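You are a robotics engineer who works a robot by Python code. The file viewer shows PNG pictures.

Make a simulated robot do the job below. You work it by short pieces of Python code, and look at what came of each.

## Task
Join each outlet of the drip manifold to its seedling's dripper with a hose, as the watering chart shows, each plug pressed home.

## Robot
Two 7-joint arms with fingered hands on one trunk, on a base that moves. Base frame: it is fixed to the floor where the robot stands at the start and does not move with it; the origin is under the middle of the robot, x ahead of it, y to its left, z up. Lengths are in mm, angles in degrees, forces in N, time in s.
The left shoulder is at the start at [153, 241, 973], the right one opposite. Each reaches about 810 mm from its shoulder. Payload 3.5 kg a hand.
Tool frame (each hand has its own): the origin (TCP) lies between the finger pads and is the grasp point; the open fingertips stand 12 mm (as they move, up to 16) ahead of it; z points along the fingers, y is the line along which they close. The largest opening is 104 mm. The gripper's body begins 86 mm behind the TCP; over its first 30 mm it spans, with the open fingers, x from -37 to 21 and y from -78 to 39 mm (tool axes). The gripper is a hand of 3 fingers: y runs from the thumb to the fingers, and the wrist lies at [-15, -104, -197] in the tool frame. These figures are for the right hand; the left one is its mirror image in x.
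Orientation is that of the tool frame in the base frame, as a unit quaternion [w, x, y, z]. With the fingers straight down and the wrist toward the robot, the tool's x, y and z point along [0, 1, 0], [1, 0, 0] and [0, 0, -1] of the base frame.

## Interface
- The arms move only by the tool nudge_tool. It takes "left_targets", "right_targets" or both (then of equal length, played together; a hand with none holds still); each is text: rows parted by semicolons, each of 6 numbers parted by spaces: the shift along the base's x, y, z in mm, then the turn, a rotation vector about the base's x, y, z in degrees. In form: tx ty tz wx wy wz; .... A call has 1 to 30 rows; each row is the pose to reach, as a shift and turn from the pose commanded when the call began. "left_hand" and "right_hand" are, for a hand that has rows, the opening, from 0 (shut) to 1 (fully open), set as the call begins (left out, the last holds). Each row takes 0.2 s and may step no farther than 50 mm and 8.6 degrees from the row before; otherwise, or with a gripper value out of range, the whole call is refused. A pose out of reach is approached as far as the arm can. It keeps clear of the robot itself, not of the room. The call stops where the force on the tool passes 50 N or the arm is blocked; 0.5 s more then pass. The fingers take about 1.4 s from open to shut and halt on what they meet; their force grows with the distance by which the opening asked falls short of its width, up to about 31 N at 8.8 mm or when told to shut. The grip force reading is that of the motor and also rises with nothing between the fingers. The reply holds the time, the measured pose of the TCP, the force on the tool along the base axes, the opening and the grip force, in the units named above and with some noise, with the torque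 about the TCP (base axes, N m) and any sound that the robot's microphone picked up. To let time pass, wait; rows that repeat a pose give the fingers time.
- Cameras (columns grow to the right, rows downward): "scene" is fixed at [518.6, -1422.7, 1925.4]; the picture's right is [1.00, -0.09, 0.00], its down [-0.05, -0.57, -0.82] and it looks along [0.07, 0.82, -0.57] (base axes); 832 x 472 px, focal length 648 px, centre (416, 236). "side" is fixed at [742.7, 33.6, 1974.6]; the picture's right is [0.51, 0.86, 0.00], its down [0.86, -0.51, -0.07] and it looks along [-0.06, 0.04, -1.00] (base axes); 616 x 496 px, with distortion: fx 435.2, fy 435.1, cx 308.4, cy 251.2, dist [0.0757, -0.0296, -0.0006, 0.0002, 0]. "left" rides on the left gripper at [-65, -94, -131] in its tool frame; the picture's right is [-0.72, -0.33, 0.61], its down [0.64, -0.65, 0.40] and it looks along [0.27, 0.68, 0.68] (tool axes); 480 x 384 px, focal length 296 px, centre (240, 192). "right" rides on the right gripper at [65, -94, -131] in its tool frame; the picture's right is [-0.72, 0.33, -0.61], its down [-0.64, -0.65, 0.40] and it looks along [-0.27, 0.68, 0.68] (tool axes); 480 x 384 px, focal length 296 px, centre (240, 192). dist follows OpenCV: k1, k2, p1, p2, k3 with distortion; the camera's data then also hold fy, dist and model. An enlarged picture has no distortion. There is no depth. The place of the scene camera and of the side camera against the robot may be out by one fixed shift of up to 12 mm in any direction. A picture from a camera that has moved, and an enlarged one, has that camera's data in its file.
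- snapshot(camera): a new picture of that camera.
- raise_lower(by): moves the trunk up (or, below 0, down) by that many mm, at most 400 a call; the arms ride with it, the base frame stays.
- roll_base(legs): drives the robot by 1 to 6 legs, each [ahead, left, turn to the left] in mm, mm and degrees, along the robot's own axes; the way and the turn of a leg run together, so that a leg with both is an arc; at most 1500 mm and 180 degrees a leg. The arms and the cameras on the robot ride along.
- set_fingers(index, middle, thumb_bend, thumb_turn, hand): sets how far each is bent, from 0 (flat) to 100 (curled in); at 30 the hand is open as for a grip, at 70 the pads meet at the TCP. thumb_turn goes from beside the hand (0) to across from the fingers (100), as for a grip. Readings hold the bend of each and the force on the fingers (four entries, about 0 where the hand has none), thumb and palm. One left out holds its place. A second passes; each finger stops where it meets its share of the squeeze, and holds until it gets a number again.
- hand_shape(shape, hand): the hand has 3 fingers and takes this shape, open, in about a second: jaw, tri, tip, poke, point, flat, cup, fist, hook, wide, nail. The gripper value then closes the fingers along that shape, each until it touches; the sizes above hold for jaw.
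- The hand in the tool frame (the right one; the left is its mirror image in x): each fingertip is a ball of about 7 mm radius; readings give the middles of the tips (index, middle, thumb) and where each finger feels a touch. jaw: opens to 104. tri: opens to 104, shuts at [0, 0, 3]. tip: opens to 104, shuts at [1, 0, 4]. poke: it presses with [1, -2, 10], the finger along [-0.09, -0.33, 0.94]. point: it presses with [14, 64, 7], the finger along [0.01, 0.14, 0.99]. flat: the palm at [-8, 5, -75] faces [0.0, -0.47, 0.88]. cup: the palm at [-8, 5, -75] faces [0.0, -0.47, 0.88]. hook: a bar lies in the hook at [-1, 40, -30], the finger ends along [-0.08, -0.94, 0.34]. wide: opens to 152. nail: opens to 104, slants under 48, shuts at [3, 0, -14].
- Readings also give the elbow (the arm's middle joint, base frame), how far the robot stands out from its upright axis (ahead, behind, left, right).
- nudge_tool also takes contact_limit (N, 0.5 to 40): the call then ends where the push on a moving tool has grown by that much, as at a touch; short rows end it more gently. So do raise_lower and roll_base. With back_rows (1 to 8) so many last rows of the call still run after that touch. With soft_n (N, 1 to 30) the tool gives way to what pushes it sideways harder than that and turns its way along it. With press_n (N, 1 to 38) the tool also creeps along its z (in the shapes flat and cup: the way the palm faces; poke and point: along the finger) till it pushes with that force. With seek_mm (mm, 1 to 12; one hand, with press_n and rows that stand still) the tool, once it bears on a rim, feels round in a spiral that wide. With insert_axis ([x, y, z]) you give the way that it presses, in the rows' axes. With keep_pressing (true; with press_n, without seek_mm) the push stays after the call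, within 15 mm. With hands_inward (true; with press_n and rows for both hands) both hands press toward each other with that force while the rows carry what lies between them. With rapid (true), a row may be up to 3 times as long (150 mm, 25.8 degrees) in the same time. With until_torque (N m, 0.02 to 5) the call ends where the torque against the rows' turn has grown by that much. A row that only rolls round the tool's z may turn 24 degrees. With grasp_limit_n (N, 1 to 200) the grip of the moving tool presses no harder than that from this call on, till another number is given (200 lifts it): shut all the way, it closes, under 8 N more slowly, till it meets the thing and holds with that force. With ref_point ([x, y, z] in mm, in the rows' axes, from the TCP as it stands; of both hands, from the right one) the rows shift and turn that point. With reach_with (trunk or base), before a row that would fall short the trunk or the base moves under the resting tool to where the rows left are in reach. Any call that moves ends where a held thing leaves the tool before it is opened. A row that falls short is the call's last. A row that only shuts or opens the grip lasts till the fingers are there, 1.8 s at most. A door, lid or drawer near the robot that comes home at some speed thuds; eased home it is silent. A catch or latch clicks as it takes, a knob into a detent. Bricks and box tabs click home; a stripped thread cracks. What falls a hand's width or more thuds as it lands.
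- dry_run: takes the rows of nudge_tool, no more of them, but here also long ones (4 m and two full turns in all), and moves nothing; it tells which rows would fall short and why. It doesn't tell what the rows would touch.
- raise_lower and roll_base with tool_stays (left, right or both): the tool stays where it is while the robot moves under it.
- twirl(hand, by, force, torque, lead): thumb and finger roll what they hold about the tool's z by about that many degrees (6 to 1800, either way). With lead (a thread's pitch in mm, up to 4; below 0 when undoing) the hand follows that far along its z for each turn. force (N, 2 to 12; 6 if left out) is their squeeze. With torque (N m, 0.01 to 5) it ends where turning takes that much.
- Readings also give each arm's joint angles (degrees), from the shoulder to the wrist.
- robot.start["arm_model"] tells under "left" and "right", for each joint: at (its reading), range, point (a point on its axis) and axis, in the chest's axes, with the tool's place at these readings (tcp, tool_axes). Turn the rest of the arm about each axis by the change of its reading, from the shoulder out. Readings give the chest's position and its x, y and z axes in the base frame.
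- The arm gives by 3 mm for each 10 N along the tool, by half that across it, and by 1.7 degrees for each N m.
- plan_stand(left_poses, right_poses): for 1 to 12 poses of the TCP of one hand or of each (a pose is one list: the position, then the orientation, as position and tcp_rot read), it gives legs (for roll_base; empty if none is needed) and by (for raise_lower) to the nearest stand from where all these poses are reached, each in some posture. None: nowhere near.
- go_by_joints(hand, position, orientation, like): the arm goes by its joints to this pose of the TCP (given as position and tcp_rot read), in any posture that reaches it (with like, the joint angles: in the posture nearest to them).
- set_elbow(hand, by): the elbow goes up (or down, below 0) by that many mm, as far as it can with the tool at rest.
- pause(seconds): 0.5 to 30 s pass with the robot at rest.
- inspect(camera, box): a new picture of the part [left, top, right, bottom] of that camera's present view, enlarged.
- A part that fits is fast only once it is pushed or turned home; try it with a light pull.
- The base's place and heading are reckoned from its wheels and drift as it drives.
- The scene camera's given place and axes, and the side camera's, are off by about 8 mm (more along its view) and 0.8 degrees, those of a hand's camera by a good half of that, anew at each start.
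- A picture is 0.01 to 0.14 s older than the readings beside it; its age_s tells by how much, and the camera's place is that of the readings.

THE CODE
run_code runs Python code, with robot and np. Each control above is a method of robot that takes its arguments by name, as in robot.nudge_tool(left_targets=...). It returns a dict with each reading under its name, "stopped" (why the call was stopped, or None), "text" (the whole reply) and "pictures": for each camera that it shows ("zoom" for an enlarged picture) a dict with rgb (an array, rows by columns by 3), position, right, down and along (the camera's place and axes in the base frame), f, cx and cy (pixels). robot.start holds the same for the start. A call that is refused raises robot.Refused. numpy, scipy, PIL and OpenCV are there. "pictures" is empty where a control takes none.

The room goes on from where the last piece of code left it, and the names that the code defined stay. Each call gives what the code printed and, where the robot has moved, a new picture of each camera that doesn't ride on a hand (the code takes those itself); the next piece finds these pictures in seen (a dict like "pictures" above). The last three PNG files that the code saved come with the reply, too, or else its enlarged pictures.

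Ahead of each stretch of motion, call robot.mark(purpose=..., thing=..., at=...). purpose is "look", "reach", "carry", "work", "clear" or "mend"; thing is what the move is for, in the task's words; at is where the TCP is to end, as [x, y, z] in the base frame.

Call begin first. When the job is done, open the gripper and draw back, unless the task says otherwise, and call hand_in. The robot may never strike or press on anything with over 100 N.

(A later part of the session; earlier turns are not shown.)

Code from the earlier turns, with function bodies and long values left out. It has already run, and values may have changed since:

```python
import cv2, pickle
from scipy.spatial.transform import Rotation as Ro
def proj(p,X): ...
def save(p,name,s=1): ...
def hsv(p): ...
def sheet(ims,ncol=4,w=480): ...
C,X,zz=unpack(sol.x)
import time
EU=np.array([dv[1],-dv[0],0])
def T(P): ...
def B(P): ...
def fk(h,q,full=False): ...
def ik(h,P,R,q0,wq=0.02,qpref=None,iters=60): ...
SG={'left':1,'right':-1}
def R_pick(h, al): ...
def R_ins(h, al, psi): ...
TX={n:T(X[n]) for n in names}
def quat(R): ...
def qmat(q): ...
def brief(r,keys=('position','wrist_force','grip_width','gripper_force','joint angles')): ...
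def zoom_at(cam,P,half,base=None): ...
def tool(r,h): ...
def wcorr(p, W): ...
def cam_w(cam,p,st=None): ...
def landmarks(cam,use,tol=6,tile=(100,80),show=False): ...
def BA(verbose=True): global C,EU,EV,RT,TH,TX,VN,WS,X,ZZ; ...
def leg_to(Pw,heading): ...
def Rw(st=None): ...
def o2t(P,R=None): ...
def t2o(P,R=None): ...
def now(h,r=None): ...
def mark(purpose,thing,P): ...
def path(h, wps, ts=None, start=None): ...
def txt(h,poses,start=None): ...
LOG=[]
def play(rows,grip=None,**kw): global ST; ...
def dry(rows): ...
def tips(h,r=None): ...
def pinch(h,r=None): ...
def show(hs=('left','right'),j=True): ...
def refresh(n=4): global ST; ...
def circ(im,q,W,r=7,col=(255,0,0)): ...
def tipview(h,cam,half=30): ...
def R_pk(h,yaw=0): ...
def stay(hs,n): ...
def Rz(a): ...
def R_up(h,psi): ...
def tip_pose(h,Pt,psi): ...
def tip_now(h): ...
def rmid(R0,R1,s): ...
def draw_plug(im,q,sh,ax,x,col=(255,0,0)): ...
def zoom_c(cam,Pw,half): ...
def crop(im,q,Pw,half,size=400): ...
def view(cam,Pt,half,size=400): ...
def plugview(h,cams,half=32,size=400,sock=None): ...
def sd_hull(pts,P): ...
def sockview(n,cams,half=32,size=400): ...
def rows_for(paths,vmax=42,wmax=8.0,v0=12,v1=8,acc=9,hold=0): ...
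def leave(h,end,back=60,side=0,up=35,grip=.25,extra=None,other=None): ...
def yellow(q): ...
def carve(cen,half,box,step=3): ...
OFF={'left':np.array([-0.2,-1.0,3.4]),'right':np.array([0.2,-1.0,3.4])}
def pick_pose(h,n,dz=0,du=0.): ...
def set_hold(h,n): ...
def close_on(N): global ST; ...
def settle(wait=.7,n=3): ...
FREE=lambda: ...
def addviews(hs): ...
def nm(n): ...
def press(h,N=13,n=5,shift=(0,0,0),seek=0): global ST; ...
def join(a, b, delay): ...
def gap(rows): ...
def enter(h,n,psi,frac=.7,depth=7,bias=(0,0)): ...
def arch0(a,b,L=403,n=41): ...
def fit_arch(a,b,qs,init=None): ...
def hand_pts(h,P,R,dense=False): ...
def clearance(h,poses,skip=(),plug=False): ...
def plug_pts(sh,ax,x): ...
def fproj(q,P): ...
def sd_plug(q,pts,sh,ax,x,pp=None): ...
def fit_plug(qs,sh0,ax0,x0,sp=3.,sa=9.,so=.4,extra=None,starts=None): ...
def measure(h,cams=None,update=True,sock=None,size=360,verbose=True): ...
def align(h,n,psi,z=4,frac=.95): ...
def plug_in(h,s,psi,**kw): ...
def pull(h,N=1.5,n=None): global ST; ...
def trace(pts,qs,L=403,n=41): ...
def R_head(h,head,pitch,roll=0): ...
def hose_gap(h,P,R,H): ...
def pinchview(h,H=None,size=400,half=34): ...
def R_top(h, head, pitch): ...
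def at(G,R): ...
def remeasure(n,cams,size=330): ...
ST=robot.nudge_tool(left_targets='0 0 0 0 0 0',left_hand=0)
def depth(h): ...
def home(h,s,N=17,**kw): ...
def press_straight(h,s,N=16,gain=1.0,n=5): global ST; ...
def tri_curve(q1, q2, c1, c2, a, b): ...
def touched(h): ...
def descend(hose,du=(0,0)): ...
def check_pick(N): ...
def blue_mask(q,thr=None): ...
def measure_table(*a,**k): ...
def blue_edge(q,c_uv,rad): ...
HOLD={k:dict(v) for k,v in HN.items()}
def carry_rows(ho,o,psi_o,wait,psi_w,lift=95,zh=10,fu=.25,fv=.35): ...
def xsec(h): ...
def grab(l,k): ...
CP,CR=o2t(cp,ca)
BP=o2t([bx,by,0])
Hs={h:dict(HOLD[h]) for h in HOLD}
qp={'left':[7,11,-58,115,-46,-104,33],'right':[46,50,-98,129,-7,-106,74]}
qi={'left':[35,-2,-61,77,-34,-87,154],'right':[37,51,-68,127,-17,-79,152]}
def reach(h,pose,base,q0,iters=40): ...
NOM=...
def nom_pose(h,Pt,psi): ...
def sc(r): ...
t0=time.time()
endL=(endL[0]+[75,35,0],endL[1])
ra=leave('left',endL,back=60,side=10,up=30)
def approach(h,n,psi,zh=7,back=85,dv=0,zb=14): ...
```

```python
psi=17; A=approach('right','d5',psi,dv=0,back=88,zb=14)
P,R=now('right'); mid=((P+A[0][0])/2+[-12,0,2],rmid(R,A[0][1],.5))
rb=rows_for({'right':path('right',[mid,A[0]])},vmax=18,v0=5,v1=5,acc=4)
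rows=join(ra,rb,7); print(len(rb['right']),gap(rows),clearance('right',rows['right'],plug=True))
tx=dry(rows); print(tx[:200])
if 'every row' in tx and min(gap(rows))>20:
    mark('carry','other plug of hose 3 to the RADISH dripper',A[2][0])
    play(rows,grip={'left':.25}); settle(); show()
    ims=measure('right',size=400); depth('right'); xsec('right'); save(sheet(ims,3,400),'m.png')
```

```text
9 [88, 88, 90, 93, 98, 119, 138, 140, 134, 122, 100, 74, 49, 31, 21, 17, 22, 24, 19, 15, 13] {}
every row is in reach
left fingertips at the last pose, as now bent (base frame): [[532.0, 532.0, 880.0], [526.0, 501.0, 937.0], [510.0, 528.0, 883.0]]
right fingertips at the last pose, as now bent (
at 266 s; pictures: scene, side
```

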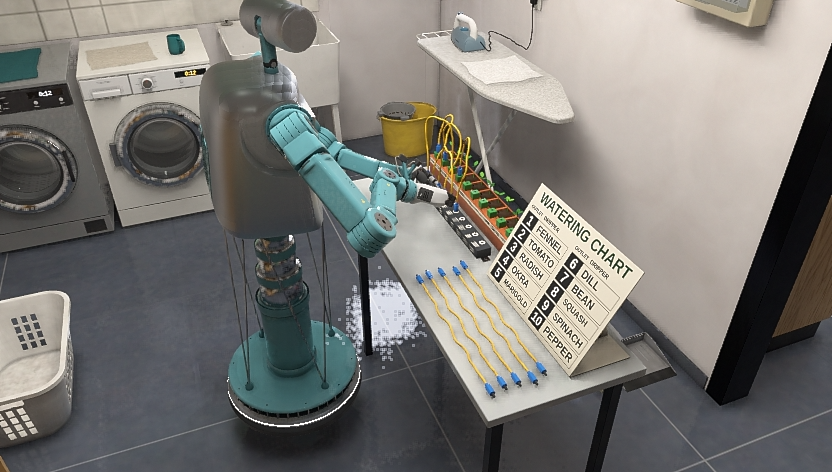

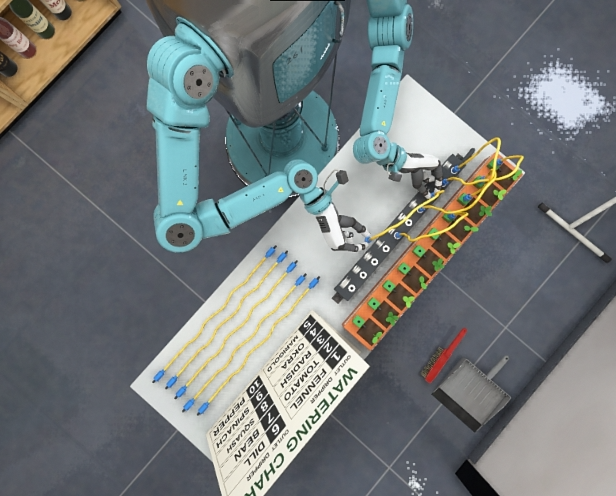

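```python
endL=pick_pose('left','A1L',70); endL=(endL[0]+[85,100,0],endL[1])
ra=leave('left',endL,back=60,side=10,up=30)
rows=join(ra,rb,8); print(len(rb['right']),gap(rows),clearance('left',rows['left'],skip=('o3',)))
tx=dry(rows); print(tx[:200])
if 'every row' in tx and min(gap(rows))>20:
    mark('carry','other plug of hose 3 to the RADISH dripper',A[2][0])
    play(rows,grip={'left':.25}); settle(); show()
    ims=measure('right',size=400); depth('right'); xsec('right'); save(sheet(ims,3,400),'m.png')
```

```text
9 [88, 88, 90, 93, 96, 117, 143, 159, 161, 157, 147, 131, 108, 87, 72, 65, 63, 70, 77, 76, 75, 74] {'plug o2': (10, 'index', 1), 'hose o2': (13, 'index', 1)}
every row is in reach
left fingertips at the last pose, as now bent (base frame): [[522.0, 597.0, 880.0], [516.0, 566.0, 937.0], [500.0, 593.0, 883.0]]
right fingertips at the last pose, as now bent (
t 271.8 stopped None {}
  l pinch [669.6 417.2 881.1] F [0.  0.  0.2] w 27.8 g 0.1 tips [[0.9, 19.5, 3.6], [-0.2, -20.9, 2.3]] q [45, 39, -74, 125, -2, -111, 52]
  r pinch [781.4  78.8 931.9] F [ 0.3 -0.5  0.3] w 9.1 g 13.9 tips [[2.1, 11.0, 5.2], [1.9, -11.4, 3.6]] q [31, 13, -60, 106, -39, -98, 141]
  cost 57 rivals [(0, 2.5), (0, 2.4)]
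right views 3 shift [ 0.2 -0.1  0.2] sd [0.3 0.3 0.4 0.5 0.7 1.7] offs [-0.  -0.2  0.1  0.3  0.1 -0.3] tip [784.2  81.3 905.7] axis deg [-1.4  0.8]
right grip: from shoulder 15.5 plug ahead of tips 3.3 w 9.1
index [ -2.5  12.4 -15.7] touch [ -2.6   8.3 -15.8] thumb [ -5.1  -9.9 -14.5] touch [ -1.6  -6.2 -15.3] hex x dir deg from ahead 24.172906426062497
at 272 s; pictures: scene, side, m.png
```

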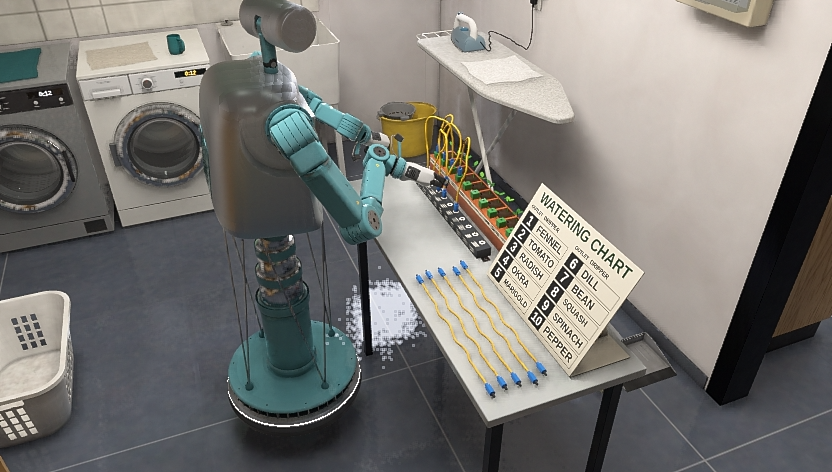

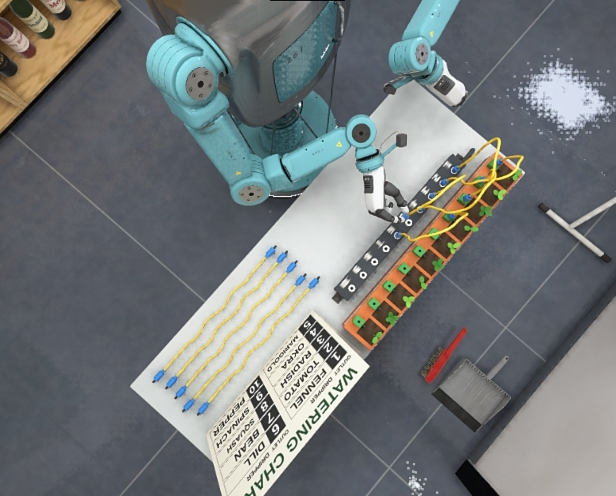

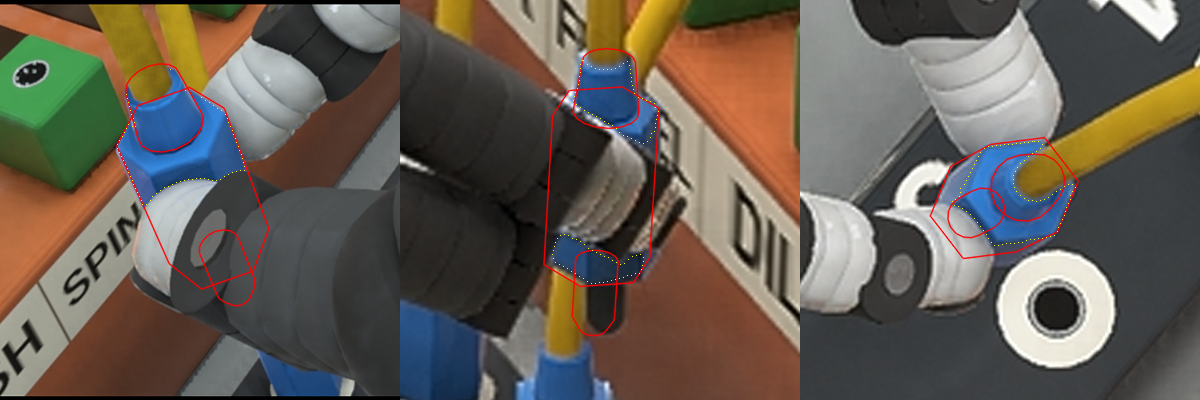

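```python
A=approach('right','d5',psi,dv=0,back=88,zb=14,zh=7)
rb=rows_for({'right':path('right',[A[1],A[2]])},vmax=16,v0=6,v1=4,acc=4)
print(clearance('right',rb['right'],plug=True))
mark('carry','other plug of hose 3 to the RADISH dripper',A[2][0])
play(rb); settle(); show(('right',))
ims=measure('right',sock='d5',size=400); depth('right'); save(sheet(ims,3,400),'m.png')
```

```text
{'hose o6': (6, 'middle', 4), 'hose o4': (11, 'thumb', 7)}
t 273.9 stopped None {}
  r pinch [866.9 102.2 926.7] F [0.3 0.2 0.4] w 9.0 g 14.5 tips [[2.1, 11.0, 5.2], [1.9, -11.4, 3.6]] q [41, 4, -57, 82, -36, -88, 145]
  cost 48 rivals [(9, 2.1), (9, 2.1)]
right views 3 shift [0.5 0.3 1. ] sd [0.3 0.3 0.4 0.5 0.4 1.7] offs [-0.5 -0.4 -0.1  0.5 -0.2 -0.2] tip [ 1.8 -1.5  9. ] axis deg [ 2.7 -1.6]
right grip: from shoulder 14.7 plug ahead of tips 4.2 w 9.0
at 274 s; pictures: scene, side, m.png
```

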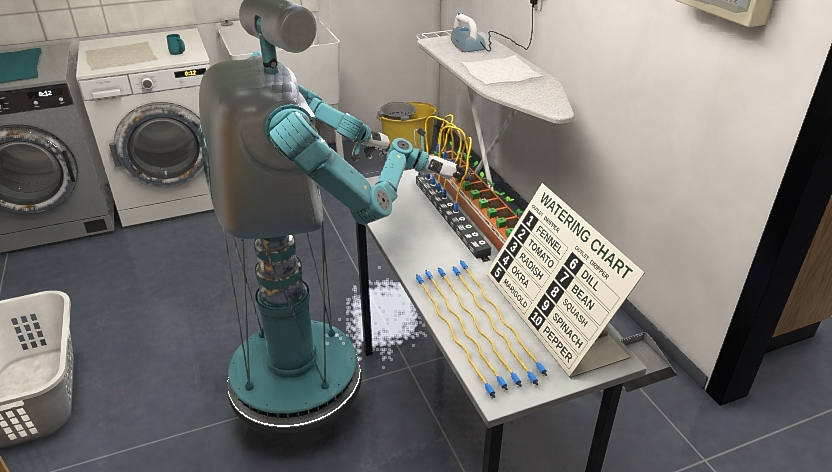

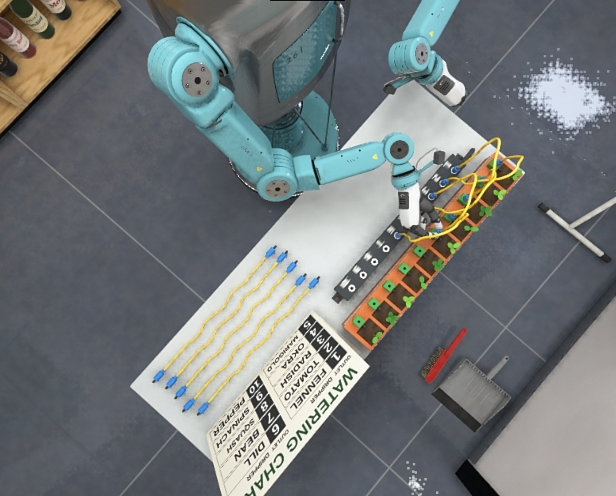

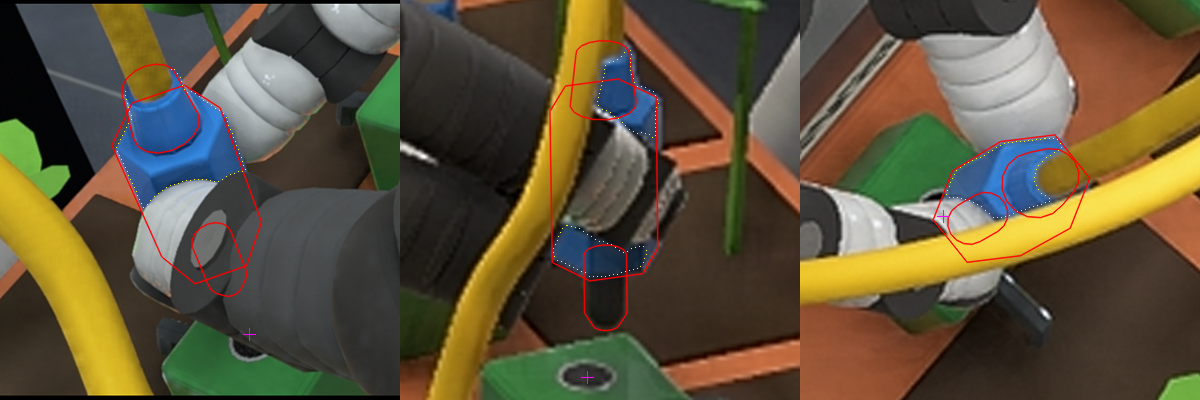

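```python
def plug_in(h,s,psi,back=.3,N=17,**kw):
    mark('work',f'press plug into {nm(s)}',TX[s]+[0,0,12])
    enter(h,s,psi,**kw); show((h,),False); d=tip_now(h)-TX[s]; print('tip',d,ST.get('heard'))
    if ST['stopped'] and d[2]>-4: print('NOT ENTERED'); return False
    z=now(h)[1][:,2].copy(); z[2]=0; z/=np.linalg.norm(z); F=T(ST[h+'_wrist_force']); F[2]=0
    return home(h,s,N=N,shift=-z*back+np.clip(F*.15,-.6,.6),n=6)
ok=plug_in('right','d5',psi,back=0); print(ok); show(('right',))
```

```text
t 275.4 stopped None {}
  r pinch [864.6 102.6 913.1] F [ 0.1 -0.8  3.5] w 8.0 g 26.3 tips [[0.4, 9.8, 3.9], [2.2, -10.0, 1.8]]
tip [ 0.5 -0.2 -4.9] None
press: None 277.3 heard None
tip [ -2.1  -1.1 -18.5] F [-8.3 -2.7 10.8]
NO SNAP
False
t 277.3 stopped None {}
  r pinch [861.4 100.3 900. ] F [-8.3 -2.7 10.8] w 4.2 g 6.5 tips [[0.6, 7.1, 2.8], [1.8, -4.7, 1.2]] q [39, 3, -56, 79, -37, -85, 148]
at 277 s; pictures: scene, side
```

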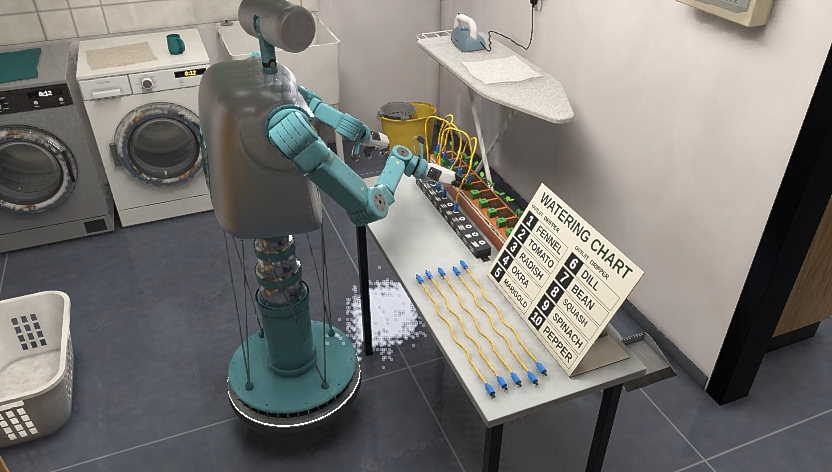

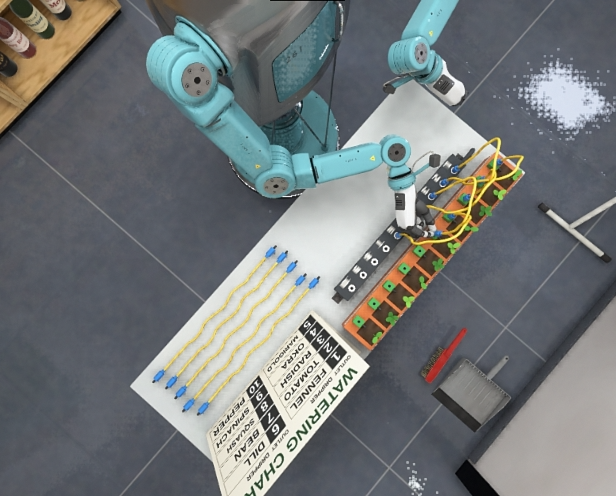

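```python
print(ST['text'])
ims=[view(c,TX['d5']+[0,0,12],45,500)['rgb'] for c in ('right','scene','side')]
save(sheet(ims,3,500),'m.png')
qs=[view(c,[835,120,950],190,700) for c in ('scene','side')]
save(sheet([q['rgb'] for q in qs],2,700),'a.png')
```

```text
time_s: 277.3
left_position: [512.0, 590.6, 883.7]
left_tcp_rot: [-0.229, 0.567, 0.768, 0.193]
left_wrist_force: [0.2, 0.3, 0.3]
left_mean force: [-0.1, -0.11, 0.26]
left_ft_torque: [-0.03, -0.02, 0.0]
left_grip_width: 27.8
left_gripper_force: 0.1
left_shape: tip
left_bend: [60.0, 93.0, 59.0, 100.0]
left_finger forces: [0.0, 0.1, 0.0, 0.0, 0.0, 0.0]
left_fingertips: [[0.9, 19.5, 3.6], [8.1, -3.3, -47.5], [-0.2, -20.9, 2.3]]
left_joint angles: [45.0, 38.8, -73.8, 124.7, -2.0, -111.4, 52.5]
left_elbow: [278.3, 695.4, 1041.0]
right_position: [788.9, 350.5, 900.0]
right_tcp_rot: [-0.111, 0.838, 0.261, 0.466]
right_wrist_force: [-7.1, -5.1, 10.8]
right_mean force: [-6.98, -3.65, 8.47]
right_ft_torque: [0.01, -0.06, 0.01]
right_grip_width: 4.2
right_gripper_force: 6.5
right_shape: tip
right_bend: [70.0, 96.0, 73.0, 100.0]
right_finger forces: [10.1, 0.1, 0.1, 0.0, 9.9, 0.0]
right_fingertips: [[0.6, 7.1, 2.8], [-8.5, -3.6, -52.7], [1.8, -4.7, 1.2]]
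right_touch: [[1.6, 4.7, 6.9], -, [3.6, -0.8, 4.5]]
right_joint angles: [39.0, 3.1, -56.5, 78.9, -37.0, -84.8, 147.7]
right_elbow: [485.0, 88.0, 986.8]
right joints allow a turn about the tool's z of: [80.0, -200.0]
trunk travel left (down, up): [-328.0, 426.0]
robot x, y, heading: [188.9, 239.1, 17.2]
stands out: [623.0, 240.0, 475.0, 308.0]
chest position: [222.7, 252.2, 1234.5]
chest axes: [[0.9485, 0.2991, -0.1047], [-0.3008, 0.9537, 0.0], [0.0998, 0.0314, 0.9945]]
at 277 s; pictures: m.png, a.png
```

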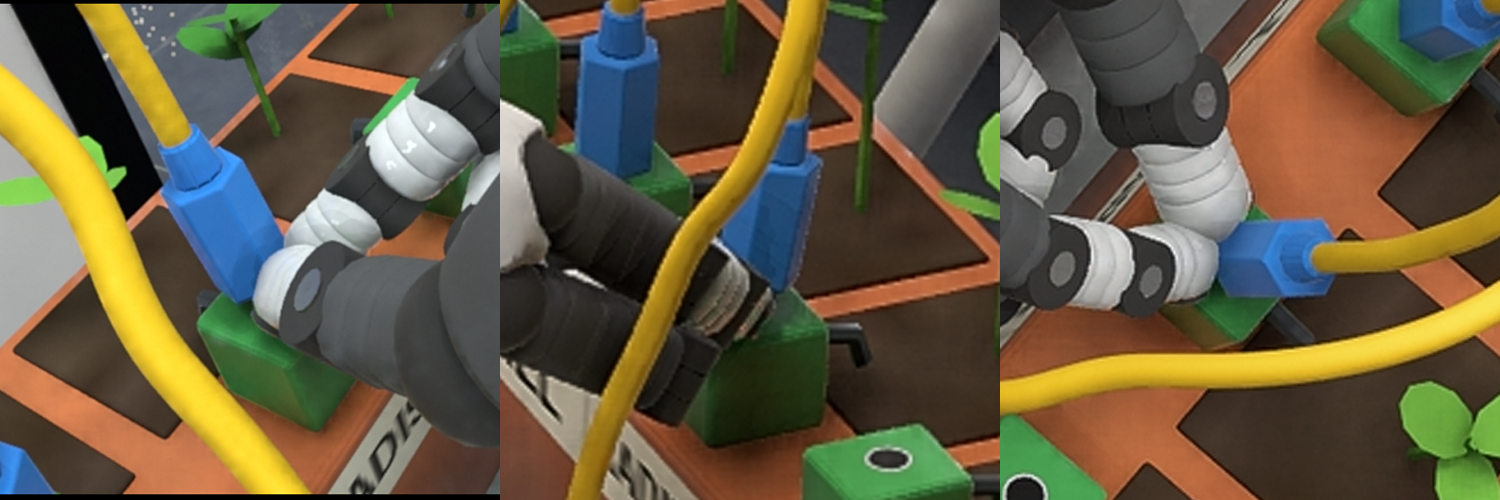

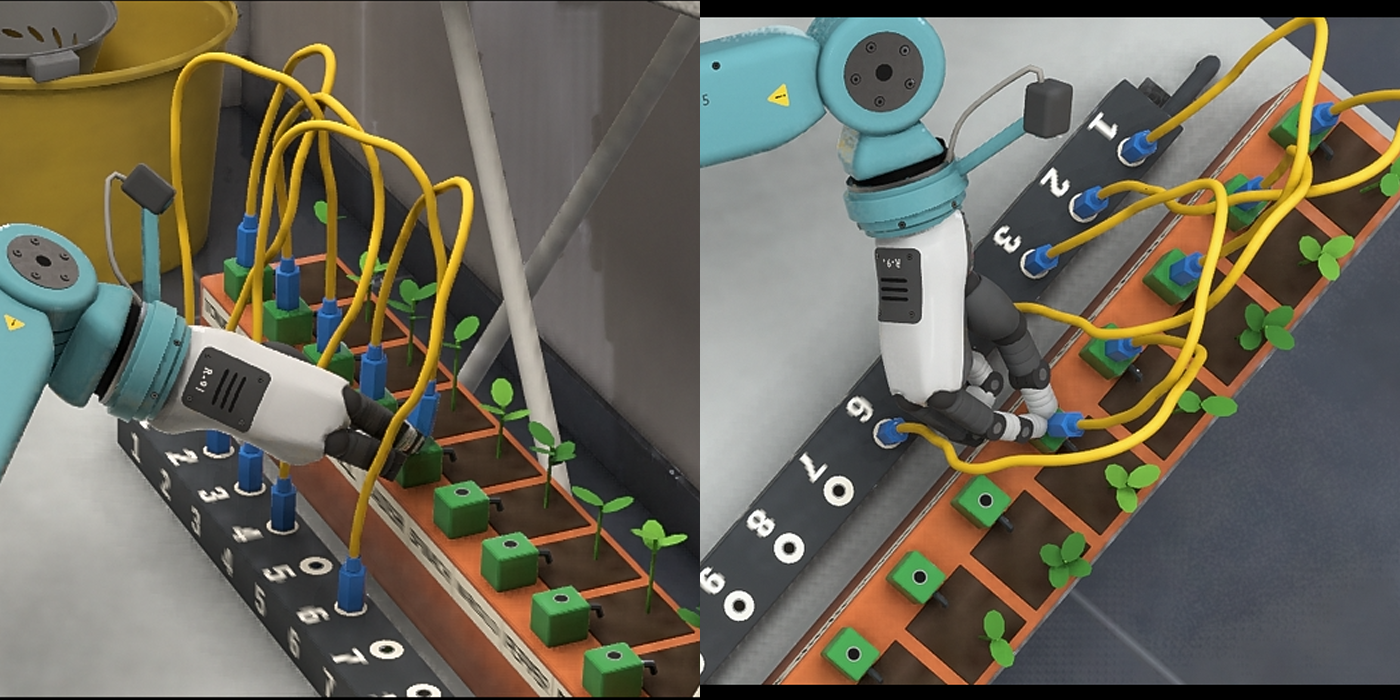

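```python
def standing(n,cams,sh=None,ax=None,size=400):
    sh=TX[n]+[0,0,4] if sh is None else sh; ax=np.array([0,0,-1.]) if ax is None else ax/np.linalg.norm(ax)
    qs=[q for q in (view(c,sh-12*ax,30,size) for c in cams) if q is not None]
    (s,a,x),p,sd,k=fit_plug(qs,B(sh),B(ax),EU); ims=[]
    for q in qs:
        im=q['rgb'].copy(); draw_plug(im,q,s,a,x); cv2.drawMarker(im,tuple(int(v) for v in proj(q,X[n])),(255,0,255),cv2.MARKER_CROSS,12,1); ims.append(im)
    s,a,x=T(s),T(a),T(x); print(n,'views',k,'shoulder',s-TX[n],'tip',s+11*a-TX[n],'axis deg',np.degrees(a[:2]),'hex dir',np.degrees(np.arctan2(x[1],x[0]))%60,'sd',sd)
    return (s,a,x),ims
settle(.1)
S5,ims=standing('d5',['right','scene','side'],sh=TX['d5']+[2,0,5],ax=np.array([-.17,-.03,-1]))
save(sheet(ims,3,400),'m.png'); print(pinch('right')-TX['d5'])
```

```text
cost 52 rivals []
d5 views 3 shoulder [1.  0.2 6. ] tip [-0.9  0.2 -4.9] axis deg [-9.8  0.1] hex dir 46.07585548007891 sd [0.3 0.3 0.4 0.2 0.3 0.9]
[-10.5  -4.    7.5]
at 277 s; pictures: m.png
```

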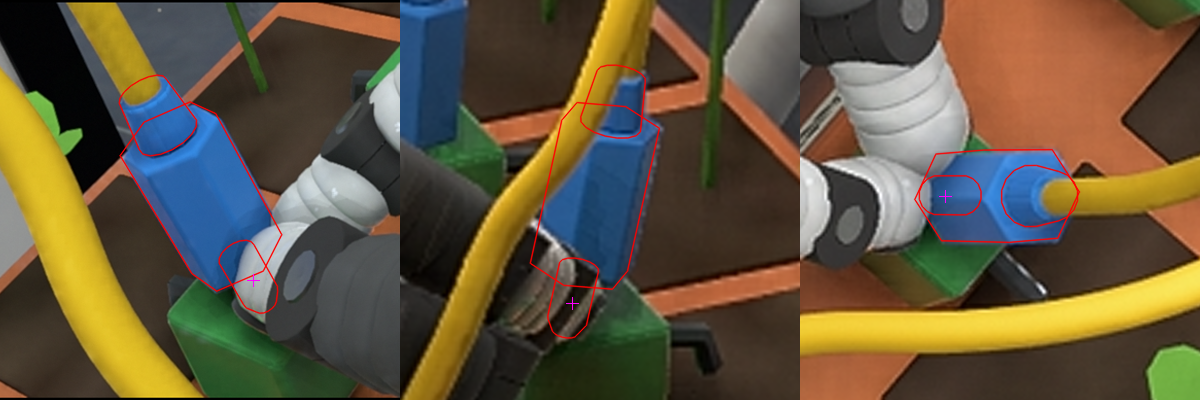

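```python
P,R=now('right'); psi=12
HOLD['right']=dict(NOM['right']); Rn=R_up('right',psi); hd=np.array([np.cos(np.radians(psi)),np.sin(np.radians(psi)),0])
G=TX['d5']+[1.5,0.2,21]+hd*.5; Pn=G-Rn@OFF['right']
print(np.degrees(Ro.from_matrix(Rn@R.T).as_rotvec()),Pn-P)
rows=[(P-hd*1.5+[0,0,1.5],R),(P-hd*1.5+[0,0,3],R),(P+(Pn-P)*[.05,.3,.6],rmid(R,Rn,.3)),(P+(Pn-P)*[.5,.8,.95],rmid(R,Rn,.7)),(Pn,Rn),(Pn,Rn)]
mark('mend','grip the RADISH plug anew',Pn)
play({'right':rows},grip={'right':.27}); settle(.4); show(('right',)); print(ST.get('right_touch'))
S5,ims=standing('d5',['right','scene','side'],sh=TX['d5']+[1,0,6],ax=np.array([-.08,0,-1]))
save(sheet(ims+pinchview('right')[0],3,400),'m.png'); print(pinch('right')-TX['d5'])
```

```text
[ 2.6  2.9 -4.6] [12.3  2.2 15.2]
t 278.8 stopped None {}
  r pinch [875.8 105.4 907.4] F [0.4 0.3 0. ] w 29.2 g 0.1 tips [[-0.3, 21.7, 3.5], [-0.8, -22.2, 3.2]] q [42, -1, -52, 74, -34, -88, 146]
None
  cost 30 rivals []
d5 views 3 shoulder [0.8 0.6 5.9] tip [-0.1  0.9 -5. ] axis deg [-4.3  1.8] hex dir 42.93208717290789 sd [0.3 0.3 0.4 0.3 0.3 0.9]
[ 5.6  0.1 14.8]
at 279 s; pictures: scene, side, m.png
```

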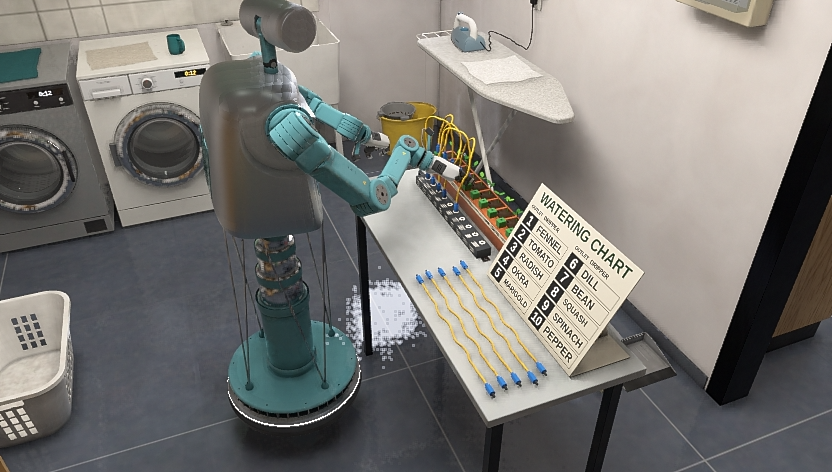

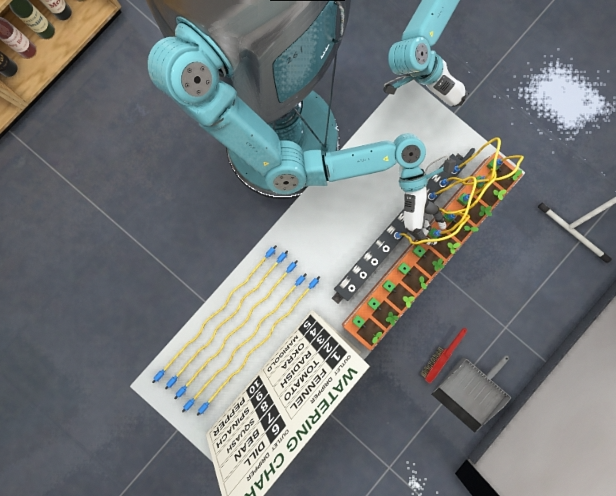

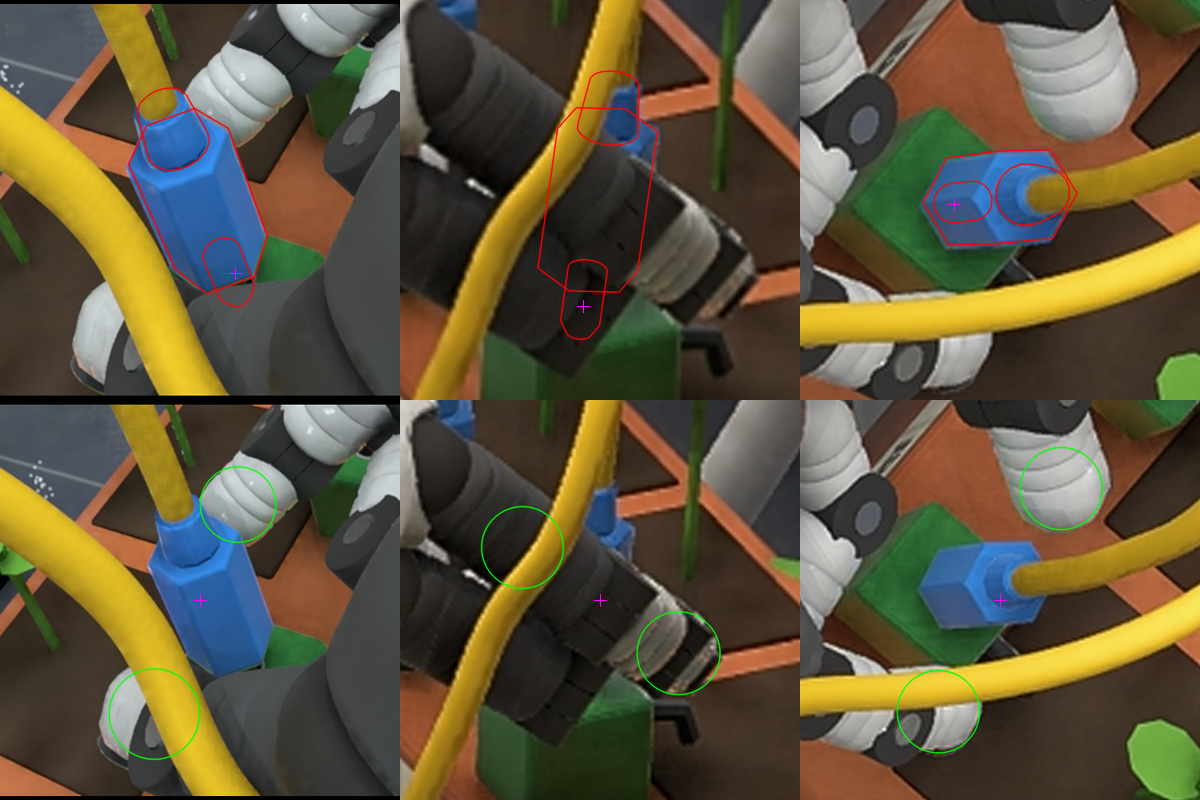

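```python
P,R=now('right'); s,a,x=S5; G=s-15*a+hd*1.0; d=G-pinch('right'); print(d)
mark('mend','grip the RADISH plug anew',P+d)
play({'right':[(P+d*.7,R),(P+d,R)]})
ST=robot.nudge_tool(right_targets='0 0 0 0 0 0',right_hand=0); LOG.append(ST['text']); settle(.3); show(('right',))
P,R=now('right'); HOLD['right']=dict(sh=R.T@(s-P),ax=R.T@a,x=R.T@x)
ims=measure('right',sock='d5',size=400); depth('right'); xsec('right'); save(sheet(ims,3,400),'m.png')
```

```text
[-2.7  0.2  6. ]
t 281.0 stopped None {}
  r pinch [873.9 108.  915.3] F [ 0.3 -0.6 -0.4] w 10.5 g 31.1 tips [[3.0, 9.3, 4.2], [-0.1, -12.9, 1.7]] q [42, -1, -52, 76, -34, -89, 145]
  cost 41 rivals [(7, 1.2), (7, 1.2)]
right views 3 shift [-1.3  1.2  0.3] sd [0.3 0.3 0.4 0.4 0.4 1.2] offs [-0.1 -0.3  0.1  0.3  0.1 -0.4] tip [-0.3  1.  -4.8] axis deg [-2.  -0.7]
right grip: from shoulder 16.9 plug ahead of tips -2.6 w 10.5
index [  5.1  10.4 -17.3] touch [  3.6   7.9 -17.5] thumb [  1.4 -11.8 -16.2] touch [  1.6  -6.8 -15.9] hex x dir deg from ahead 21.816155762647192
at 281 s; pictures: scene, side, m.png
```

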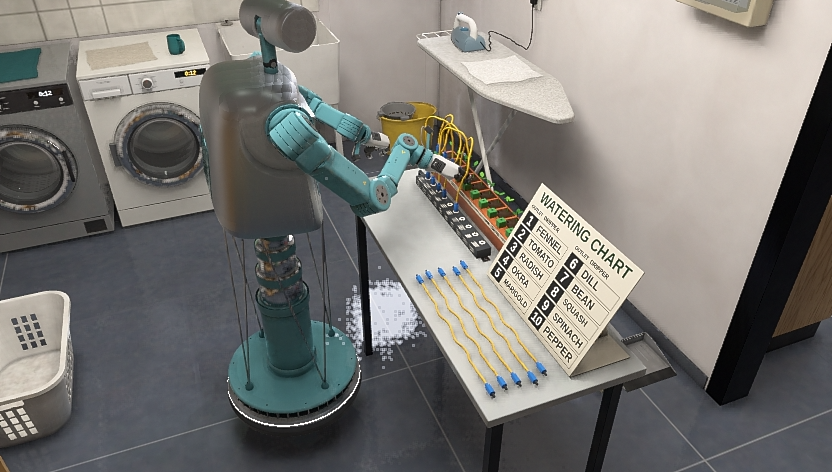

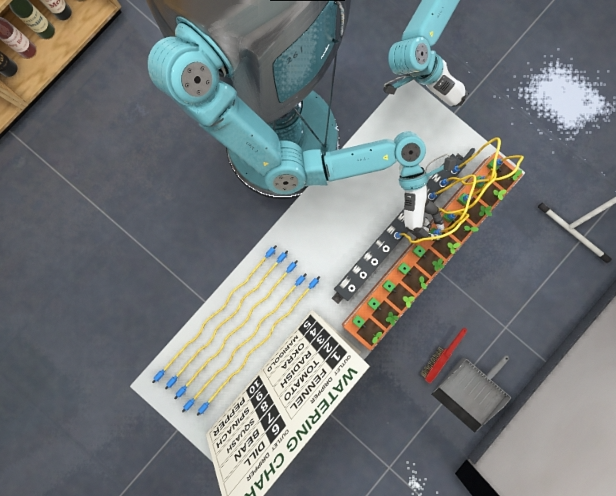

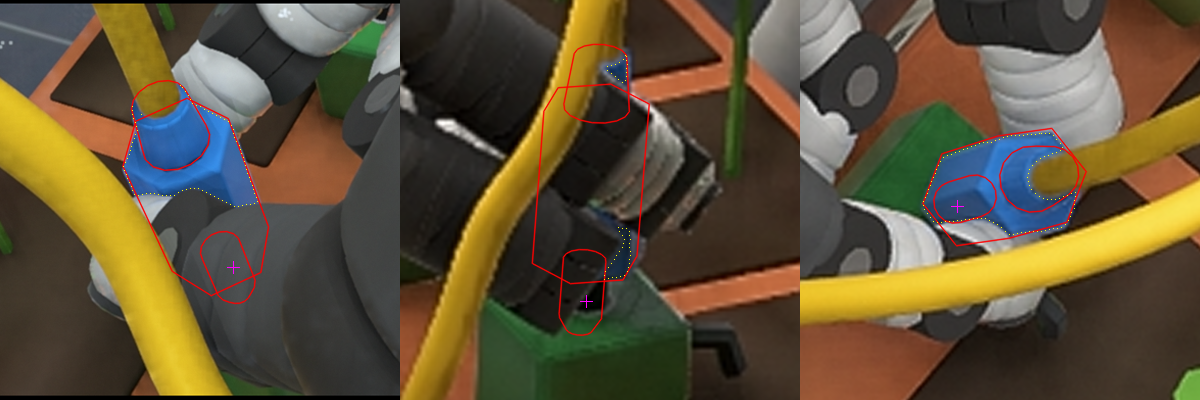

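```python
ok=press_straight('right','d5',N=17,gain=.7,n=6); print(ok); show(('right',))
```

```text
press: None heard snap tip [  1.5  -0.3 -12.5] F [-1.9 -1.1 12. ]
pull: moved [2.  2.1 4.8] F [-0.7  2.4 -2.1] None None
True
t 283.7 stopped None {}
  r pinch [876.5 107.1 911.9] F [-0.7  2.4 -2.1] w 7.2 g 30.8 tips [[1.7, 11.1, 4.4], [-0.3, -12.1, 1.5]] q [41, -1, -52, 75, -36, -88, 147]
at 284 s; pictures: scene, side
```

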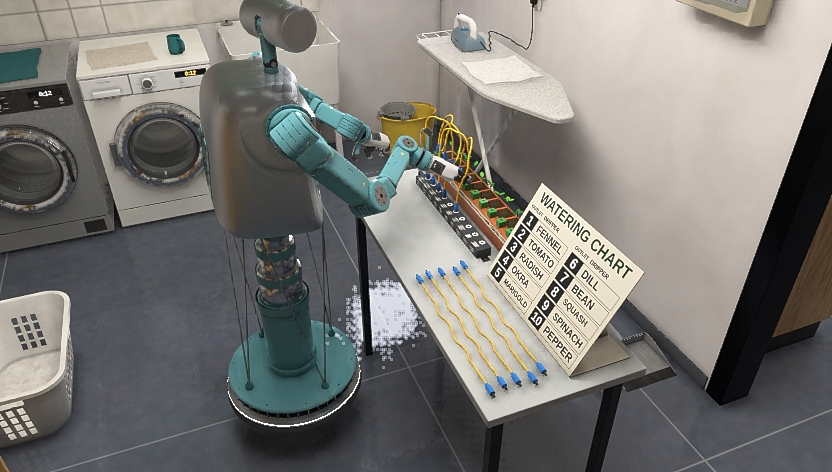

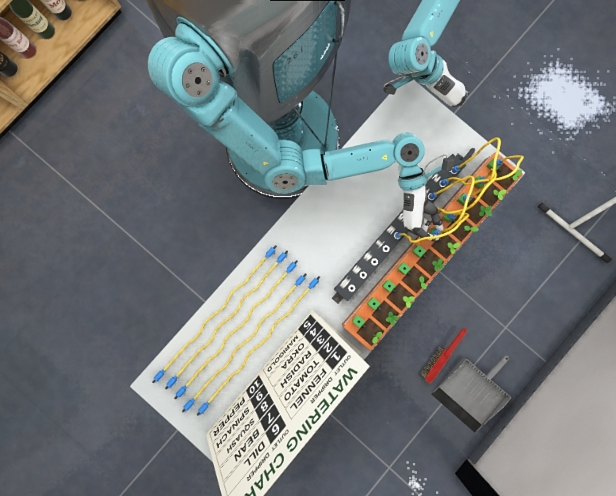

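```python
def dry1(h,poses,vb,ub=255):
    d=np.array([BP[0]-ub,BP[1]-vb,0])
    tx=robot.dry_run(**{h+'_targets':txt(h,[(P+d,R) for P,R in poses])})['text']
    return tx.split('\n')[0][:150]
for vb in (-185,-200,-220):
    print(vb)
    for n in ('B5L','B4L','B1L'): print('  ',n,dry1('left',[pick_pose('left',n,45),pick_pose('left',n,0),pick_pose('left',n,30)],vb))
    for s,p in (('o10',30),('o10',45),('d9',40),('d10',30),('o9',25)): print('  ',s,p,dry1('right',[nom_pose('right',TX[s]+[-60,-40,30],p),nom_pose('right',TX[s]+[0,0,10],p),nom_pose('right',TX[s]-[0,0,11],p)],vb))
```

```text
-185
   B5L left hand would fall short: row 1, 2, 3 (row 1: the arm would meet the other arm; short by 112.0 mm and 0.0 degrees; the last pose is in reach with th
   B4L left hand would fall short: row 1, 2, 3 (row 1: the arm would meet the other arm; short by 108.0 mm and 0.0 degrees; the last pose is in reach with th
   B1L left hand would fall short: row 2, 3 (row 2: the arm would meet the other arm; short by 45.0 mm and 0.0 degrees; no clear posture reaches the last pos
   o10 30 every row is in reach
   o10 45 every row is in reach
   d9 40 every row is in reach
   d10 30 every row is in reach
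   o9 25 right hand would fall short: row 1, 2, 3 (row 1: the arm would meet the other arm; short by 38.0 mm and 3.0 degrees; the last pose is in reach with th
-200
   B5L left hand would fall short: row 1, 2, 3 (row 1: the arm would meet the other arm; short by 99.0 mm and 0.0 degrees; the last pose is in reach with the
   B4L left hand would fall short: row 1, 2, 3 (row 1: the arm would meet the other arm; short by 93.0 mm and 0.0 degrees; the last pose is in reach with the
   B1L every row is in reach
   o10 30 right hand would fall short: row 2, 3 (row 2: the arm would meet the other arm; short by 33.0 mm and 0.0 degrees; another posture of the arm reaches t
   o10 45 every row is in reach
   d9 40 every row is in reach
   d10 30 every row is in reach
   o9 25 right hand would fall short: row 1, 2, 3 (row 1: the arm would meet the other arm; short by 52.0 mm and 3.0 degrees; the last pose is in reach with th
-220
   B5L left hand would fall short: row 1, 2, 3 (row 1: the arm would meet the other arm; short by 81.0 mm and 0.0 degrees; the last pose is in reach with the
   B4L left hand would fall short: row 1, 2, 3 (row 1: the arm would meet the other arm; short by 74.0 mm and 0.0 degrees; the last pose is in reach with the
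   B1L every row is in reach
   o10 30 right hand would fall short: row 2, 3 (row 2: the arm would meet the other arm; short by 75.0 mm and 0.0 degrees; the last pose is in reach with the t
   o10 45 every row is in reach
   d9 40 every row is in reach
   d10 30 every row is in reach
   o9 25 right hand would fall short: row 1, 2, 3 (row 1: the arm would meet the other arm; short by 64.0 mm and 4.0 degrees; the last pose is in reach with th
at 284 s; pictures: scene, side
```

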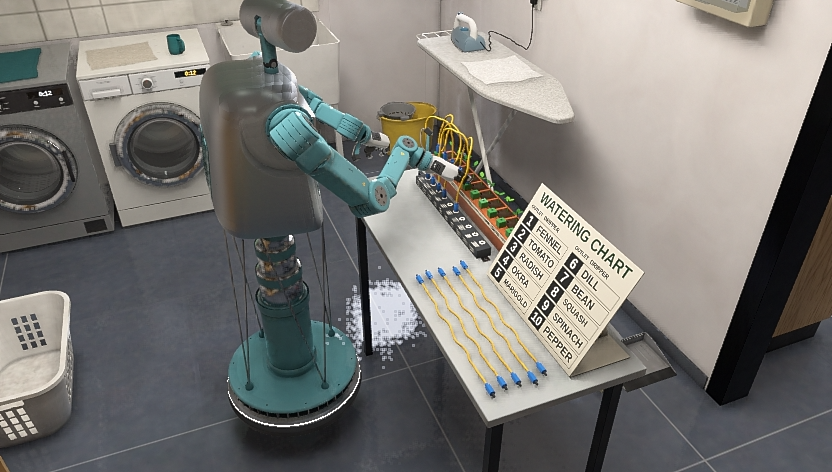

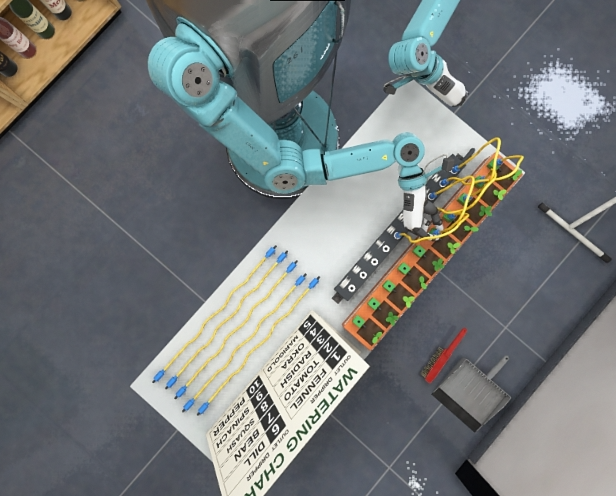

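```python
def dry2(seq,vb,ub=255,cur=None):
    cur=BP if cur is None else cur; d=np.array([cur[0]-ub,cur[1]-vb,0])
    tx=robot.dry_run(left_targets=txt('left',[(a[0]+d,a[1]) for a,b in seq]),right_targets=txt('right',[(b[0]+d,b[1]) for a,b in seq]))['text']
    return [l[:170] for l in tx.split('\n') if 'fingertips' not in l]
def seq_for(n,s,p,vb):
    far=pick_pose('left',n+'L',45); far=(far[0]+[0,200,0],far[1])
    sq=[(far,pick_pose('right',n+'R',45))]+[(pick_pose('left',n+'L',z),pick_pose('right',n+'R',z)) for z in (45,0,30)]
    W=nom_pose('left',[748,TX[s][1]+215,905],35)
    sq+=[(W,nom_pose('right',TX[s]+[-30,-20,35],p)),(W,nom_pose('right',TX[s]-[0,0,11],p))]
    return sq
for vb in (-185,-200,-220):
    print(vb)
    for n,s,p in (('B5','o10',45),('B4','o9',25),('B2','o10',45),('B1','o10',45)):
        try: print('  ',n,s,dry2(seq_for(n,s,p,vb),vb))
        except robot.Refused as e: print('refused',e)
```

```text
-185
   B5 o10 ['every row is in reach']
   B4 o9 ['every row is in reach']
   B2 o10 ['every row is in reach']
   B1 o10 ['every row is in reach']
-200
   B5 o10 ['every row is in reach']
   B4 o9 ["right hand would fall short: row 6 (row 6: the arm would meet the robot's body; short by 14.0 mm and 0.0 degrees; the last pose is in reach with the trunk moved by -200.0"]
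   B2 o10 ['every row is in reach']
   B1 o10 ['every row is in reach']
-220
   B5 o10 ['every row is in reach']
   B4 o9 ["right hand would fall short: row 6 (row 6: the arm would meet the robot's body; short by 30.0 mm and 0.0 degrees; the last pose is in reach with the trunk moved by -150.0"]
   B2 o10 ['every row is in reach']
   B1 o10 ['every row is in reach']
at 284 s; pictures: scene, side
```

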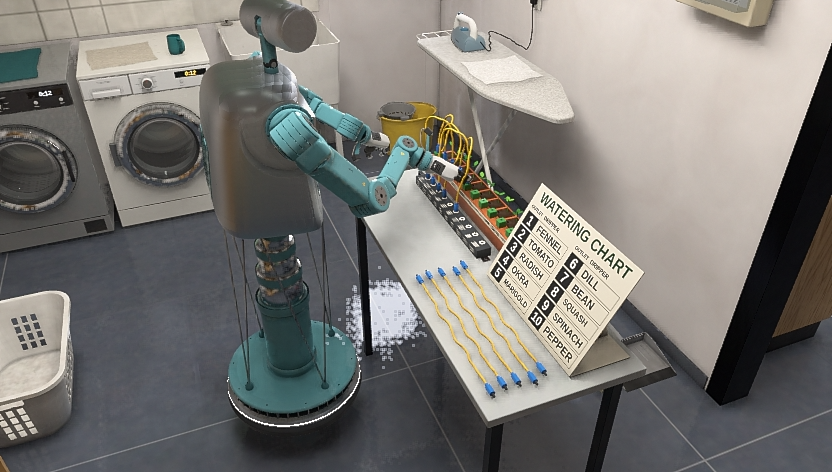

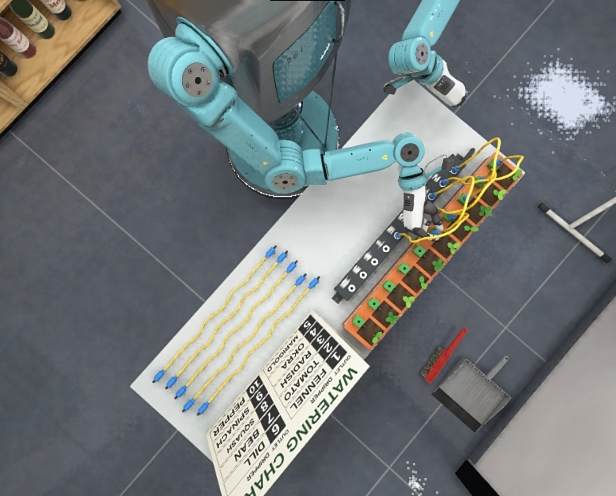

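```python
for vb in (-175,-165,-150):
    print(vb)
    for n,s,p in (('B5','o10',45),('B4','o9',25),('B3','d9',40),('B1','d10',35)):
        print('  ',n,s,dry2(seq_for(n,s,p,vb),vb))
```

```text
-175
   B5 o10 ['every row is in reach']
   B4 o9 ['every row is in reach']
   B3 d9 ['every row is in reach']
   B1 d10 ['every row is in reach']
-165
   B5 o10 ['every row is in reach']
   B4 o9 ['every row is in reach']
   B3 d9 ['every row is in reach']
   B1 d10 ['every row is in reach']
-150
   B5 o10 ['every row is in reach']
   B4 o9 ['every row is in reach']
   B3 d9 ['every row is in reach']
   B1 d10 ['every row is in reach']
at 284 s; pictures: scene, side
```

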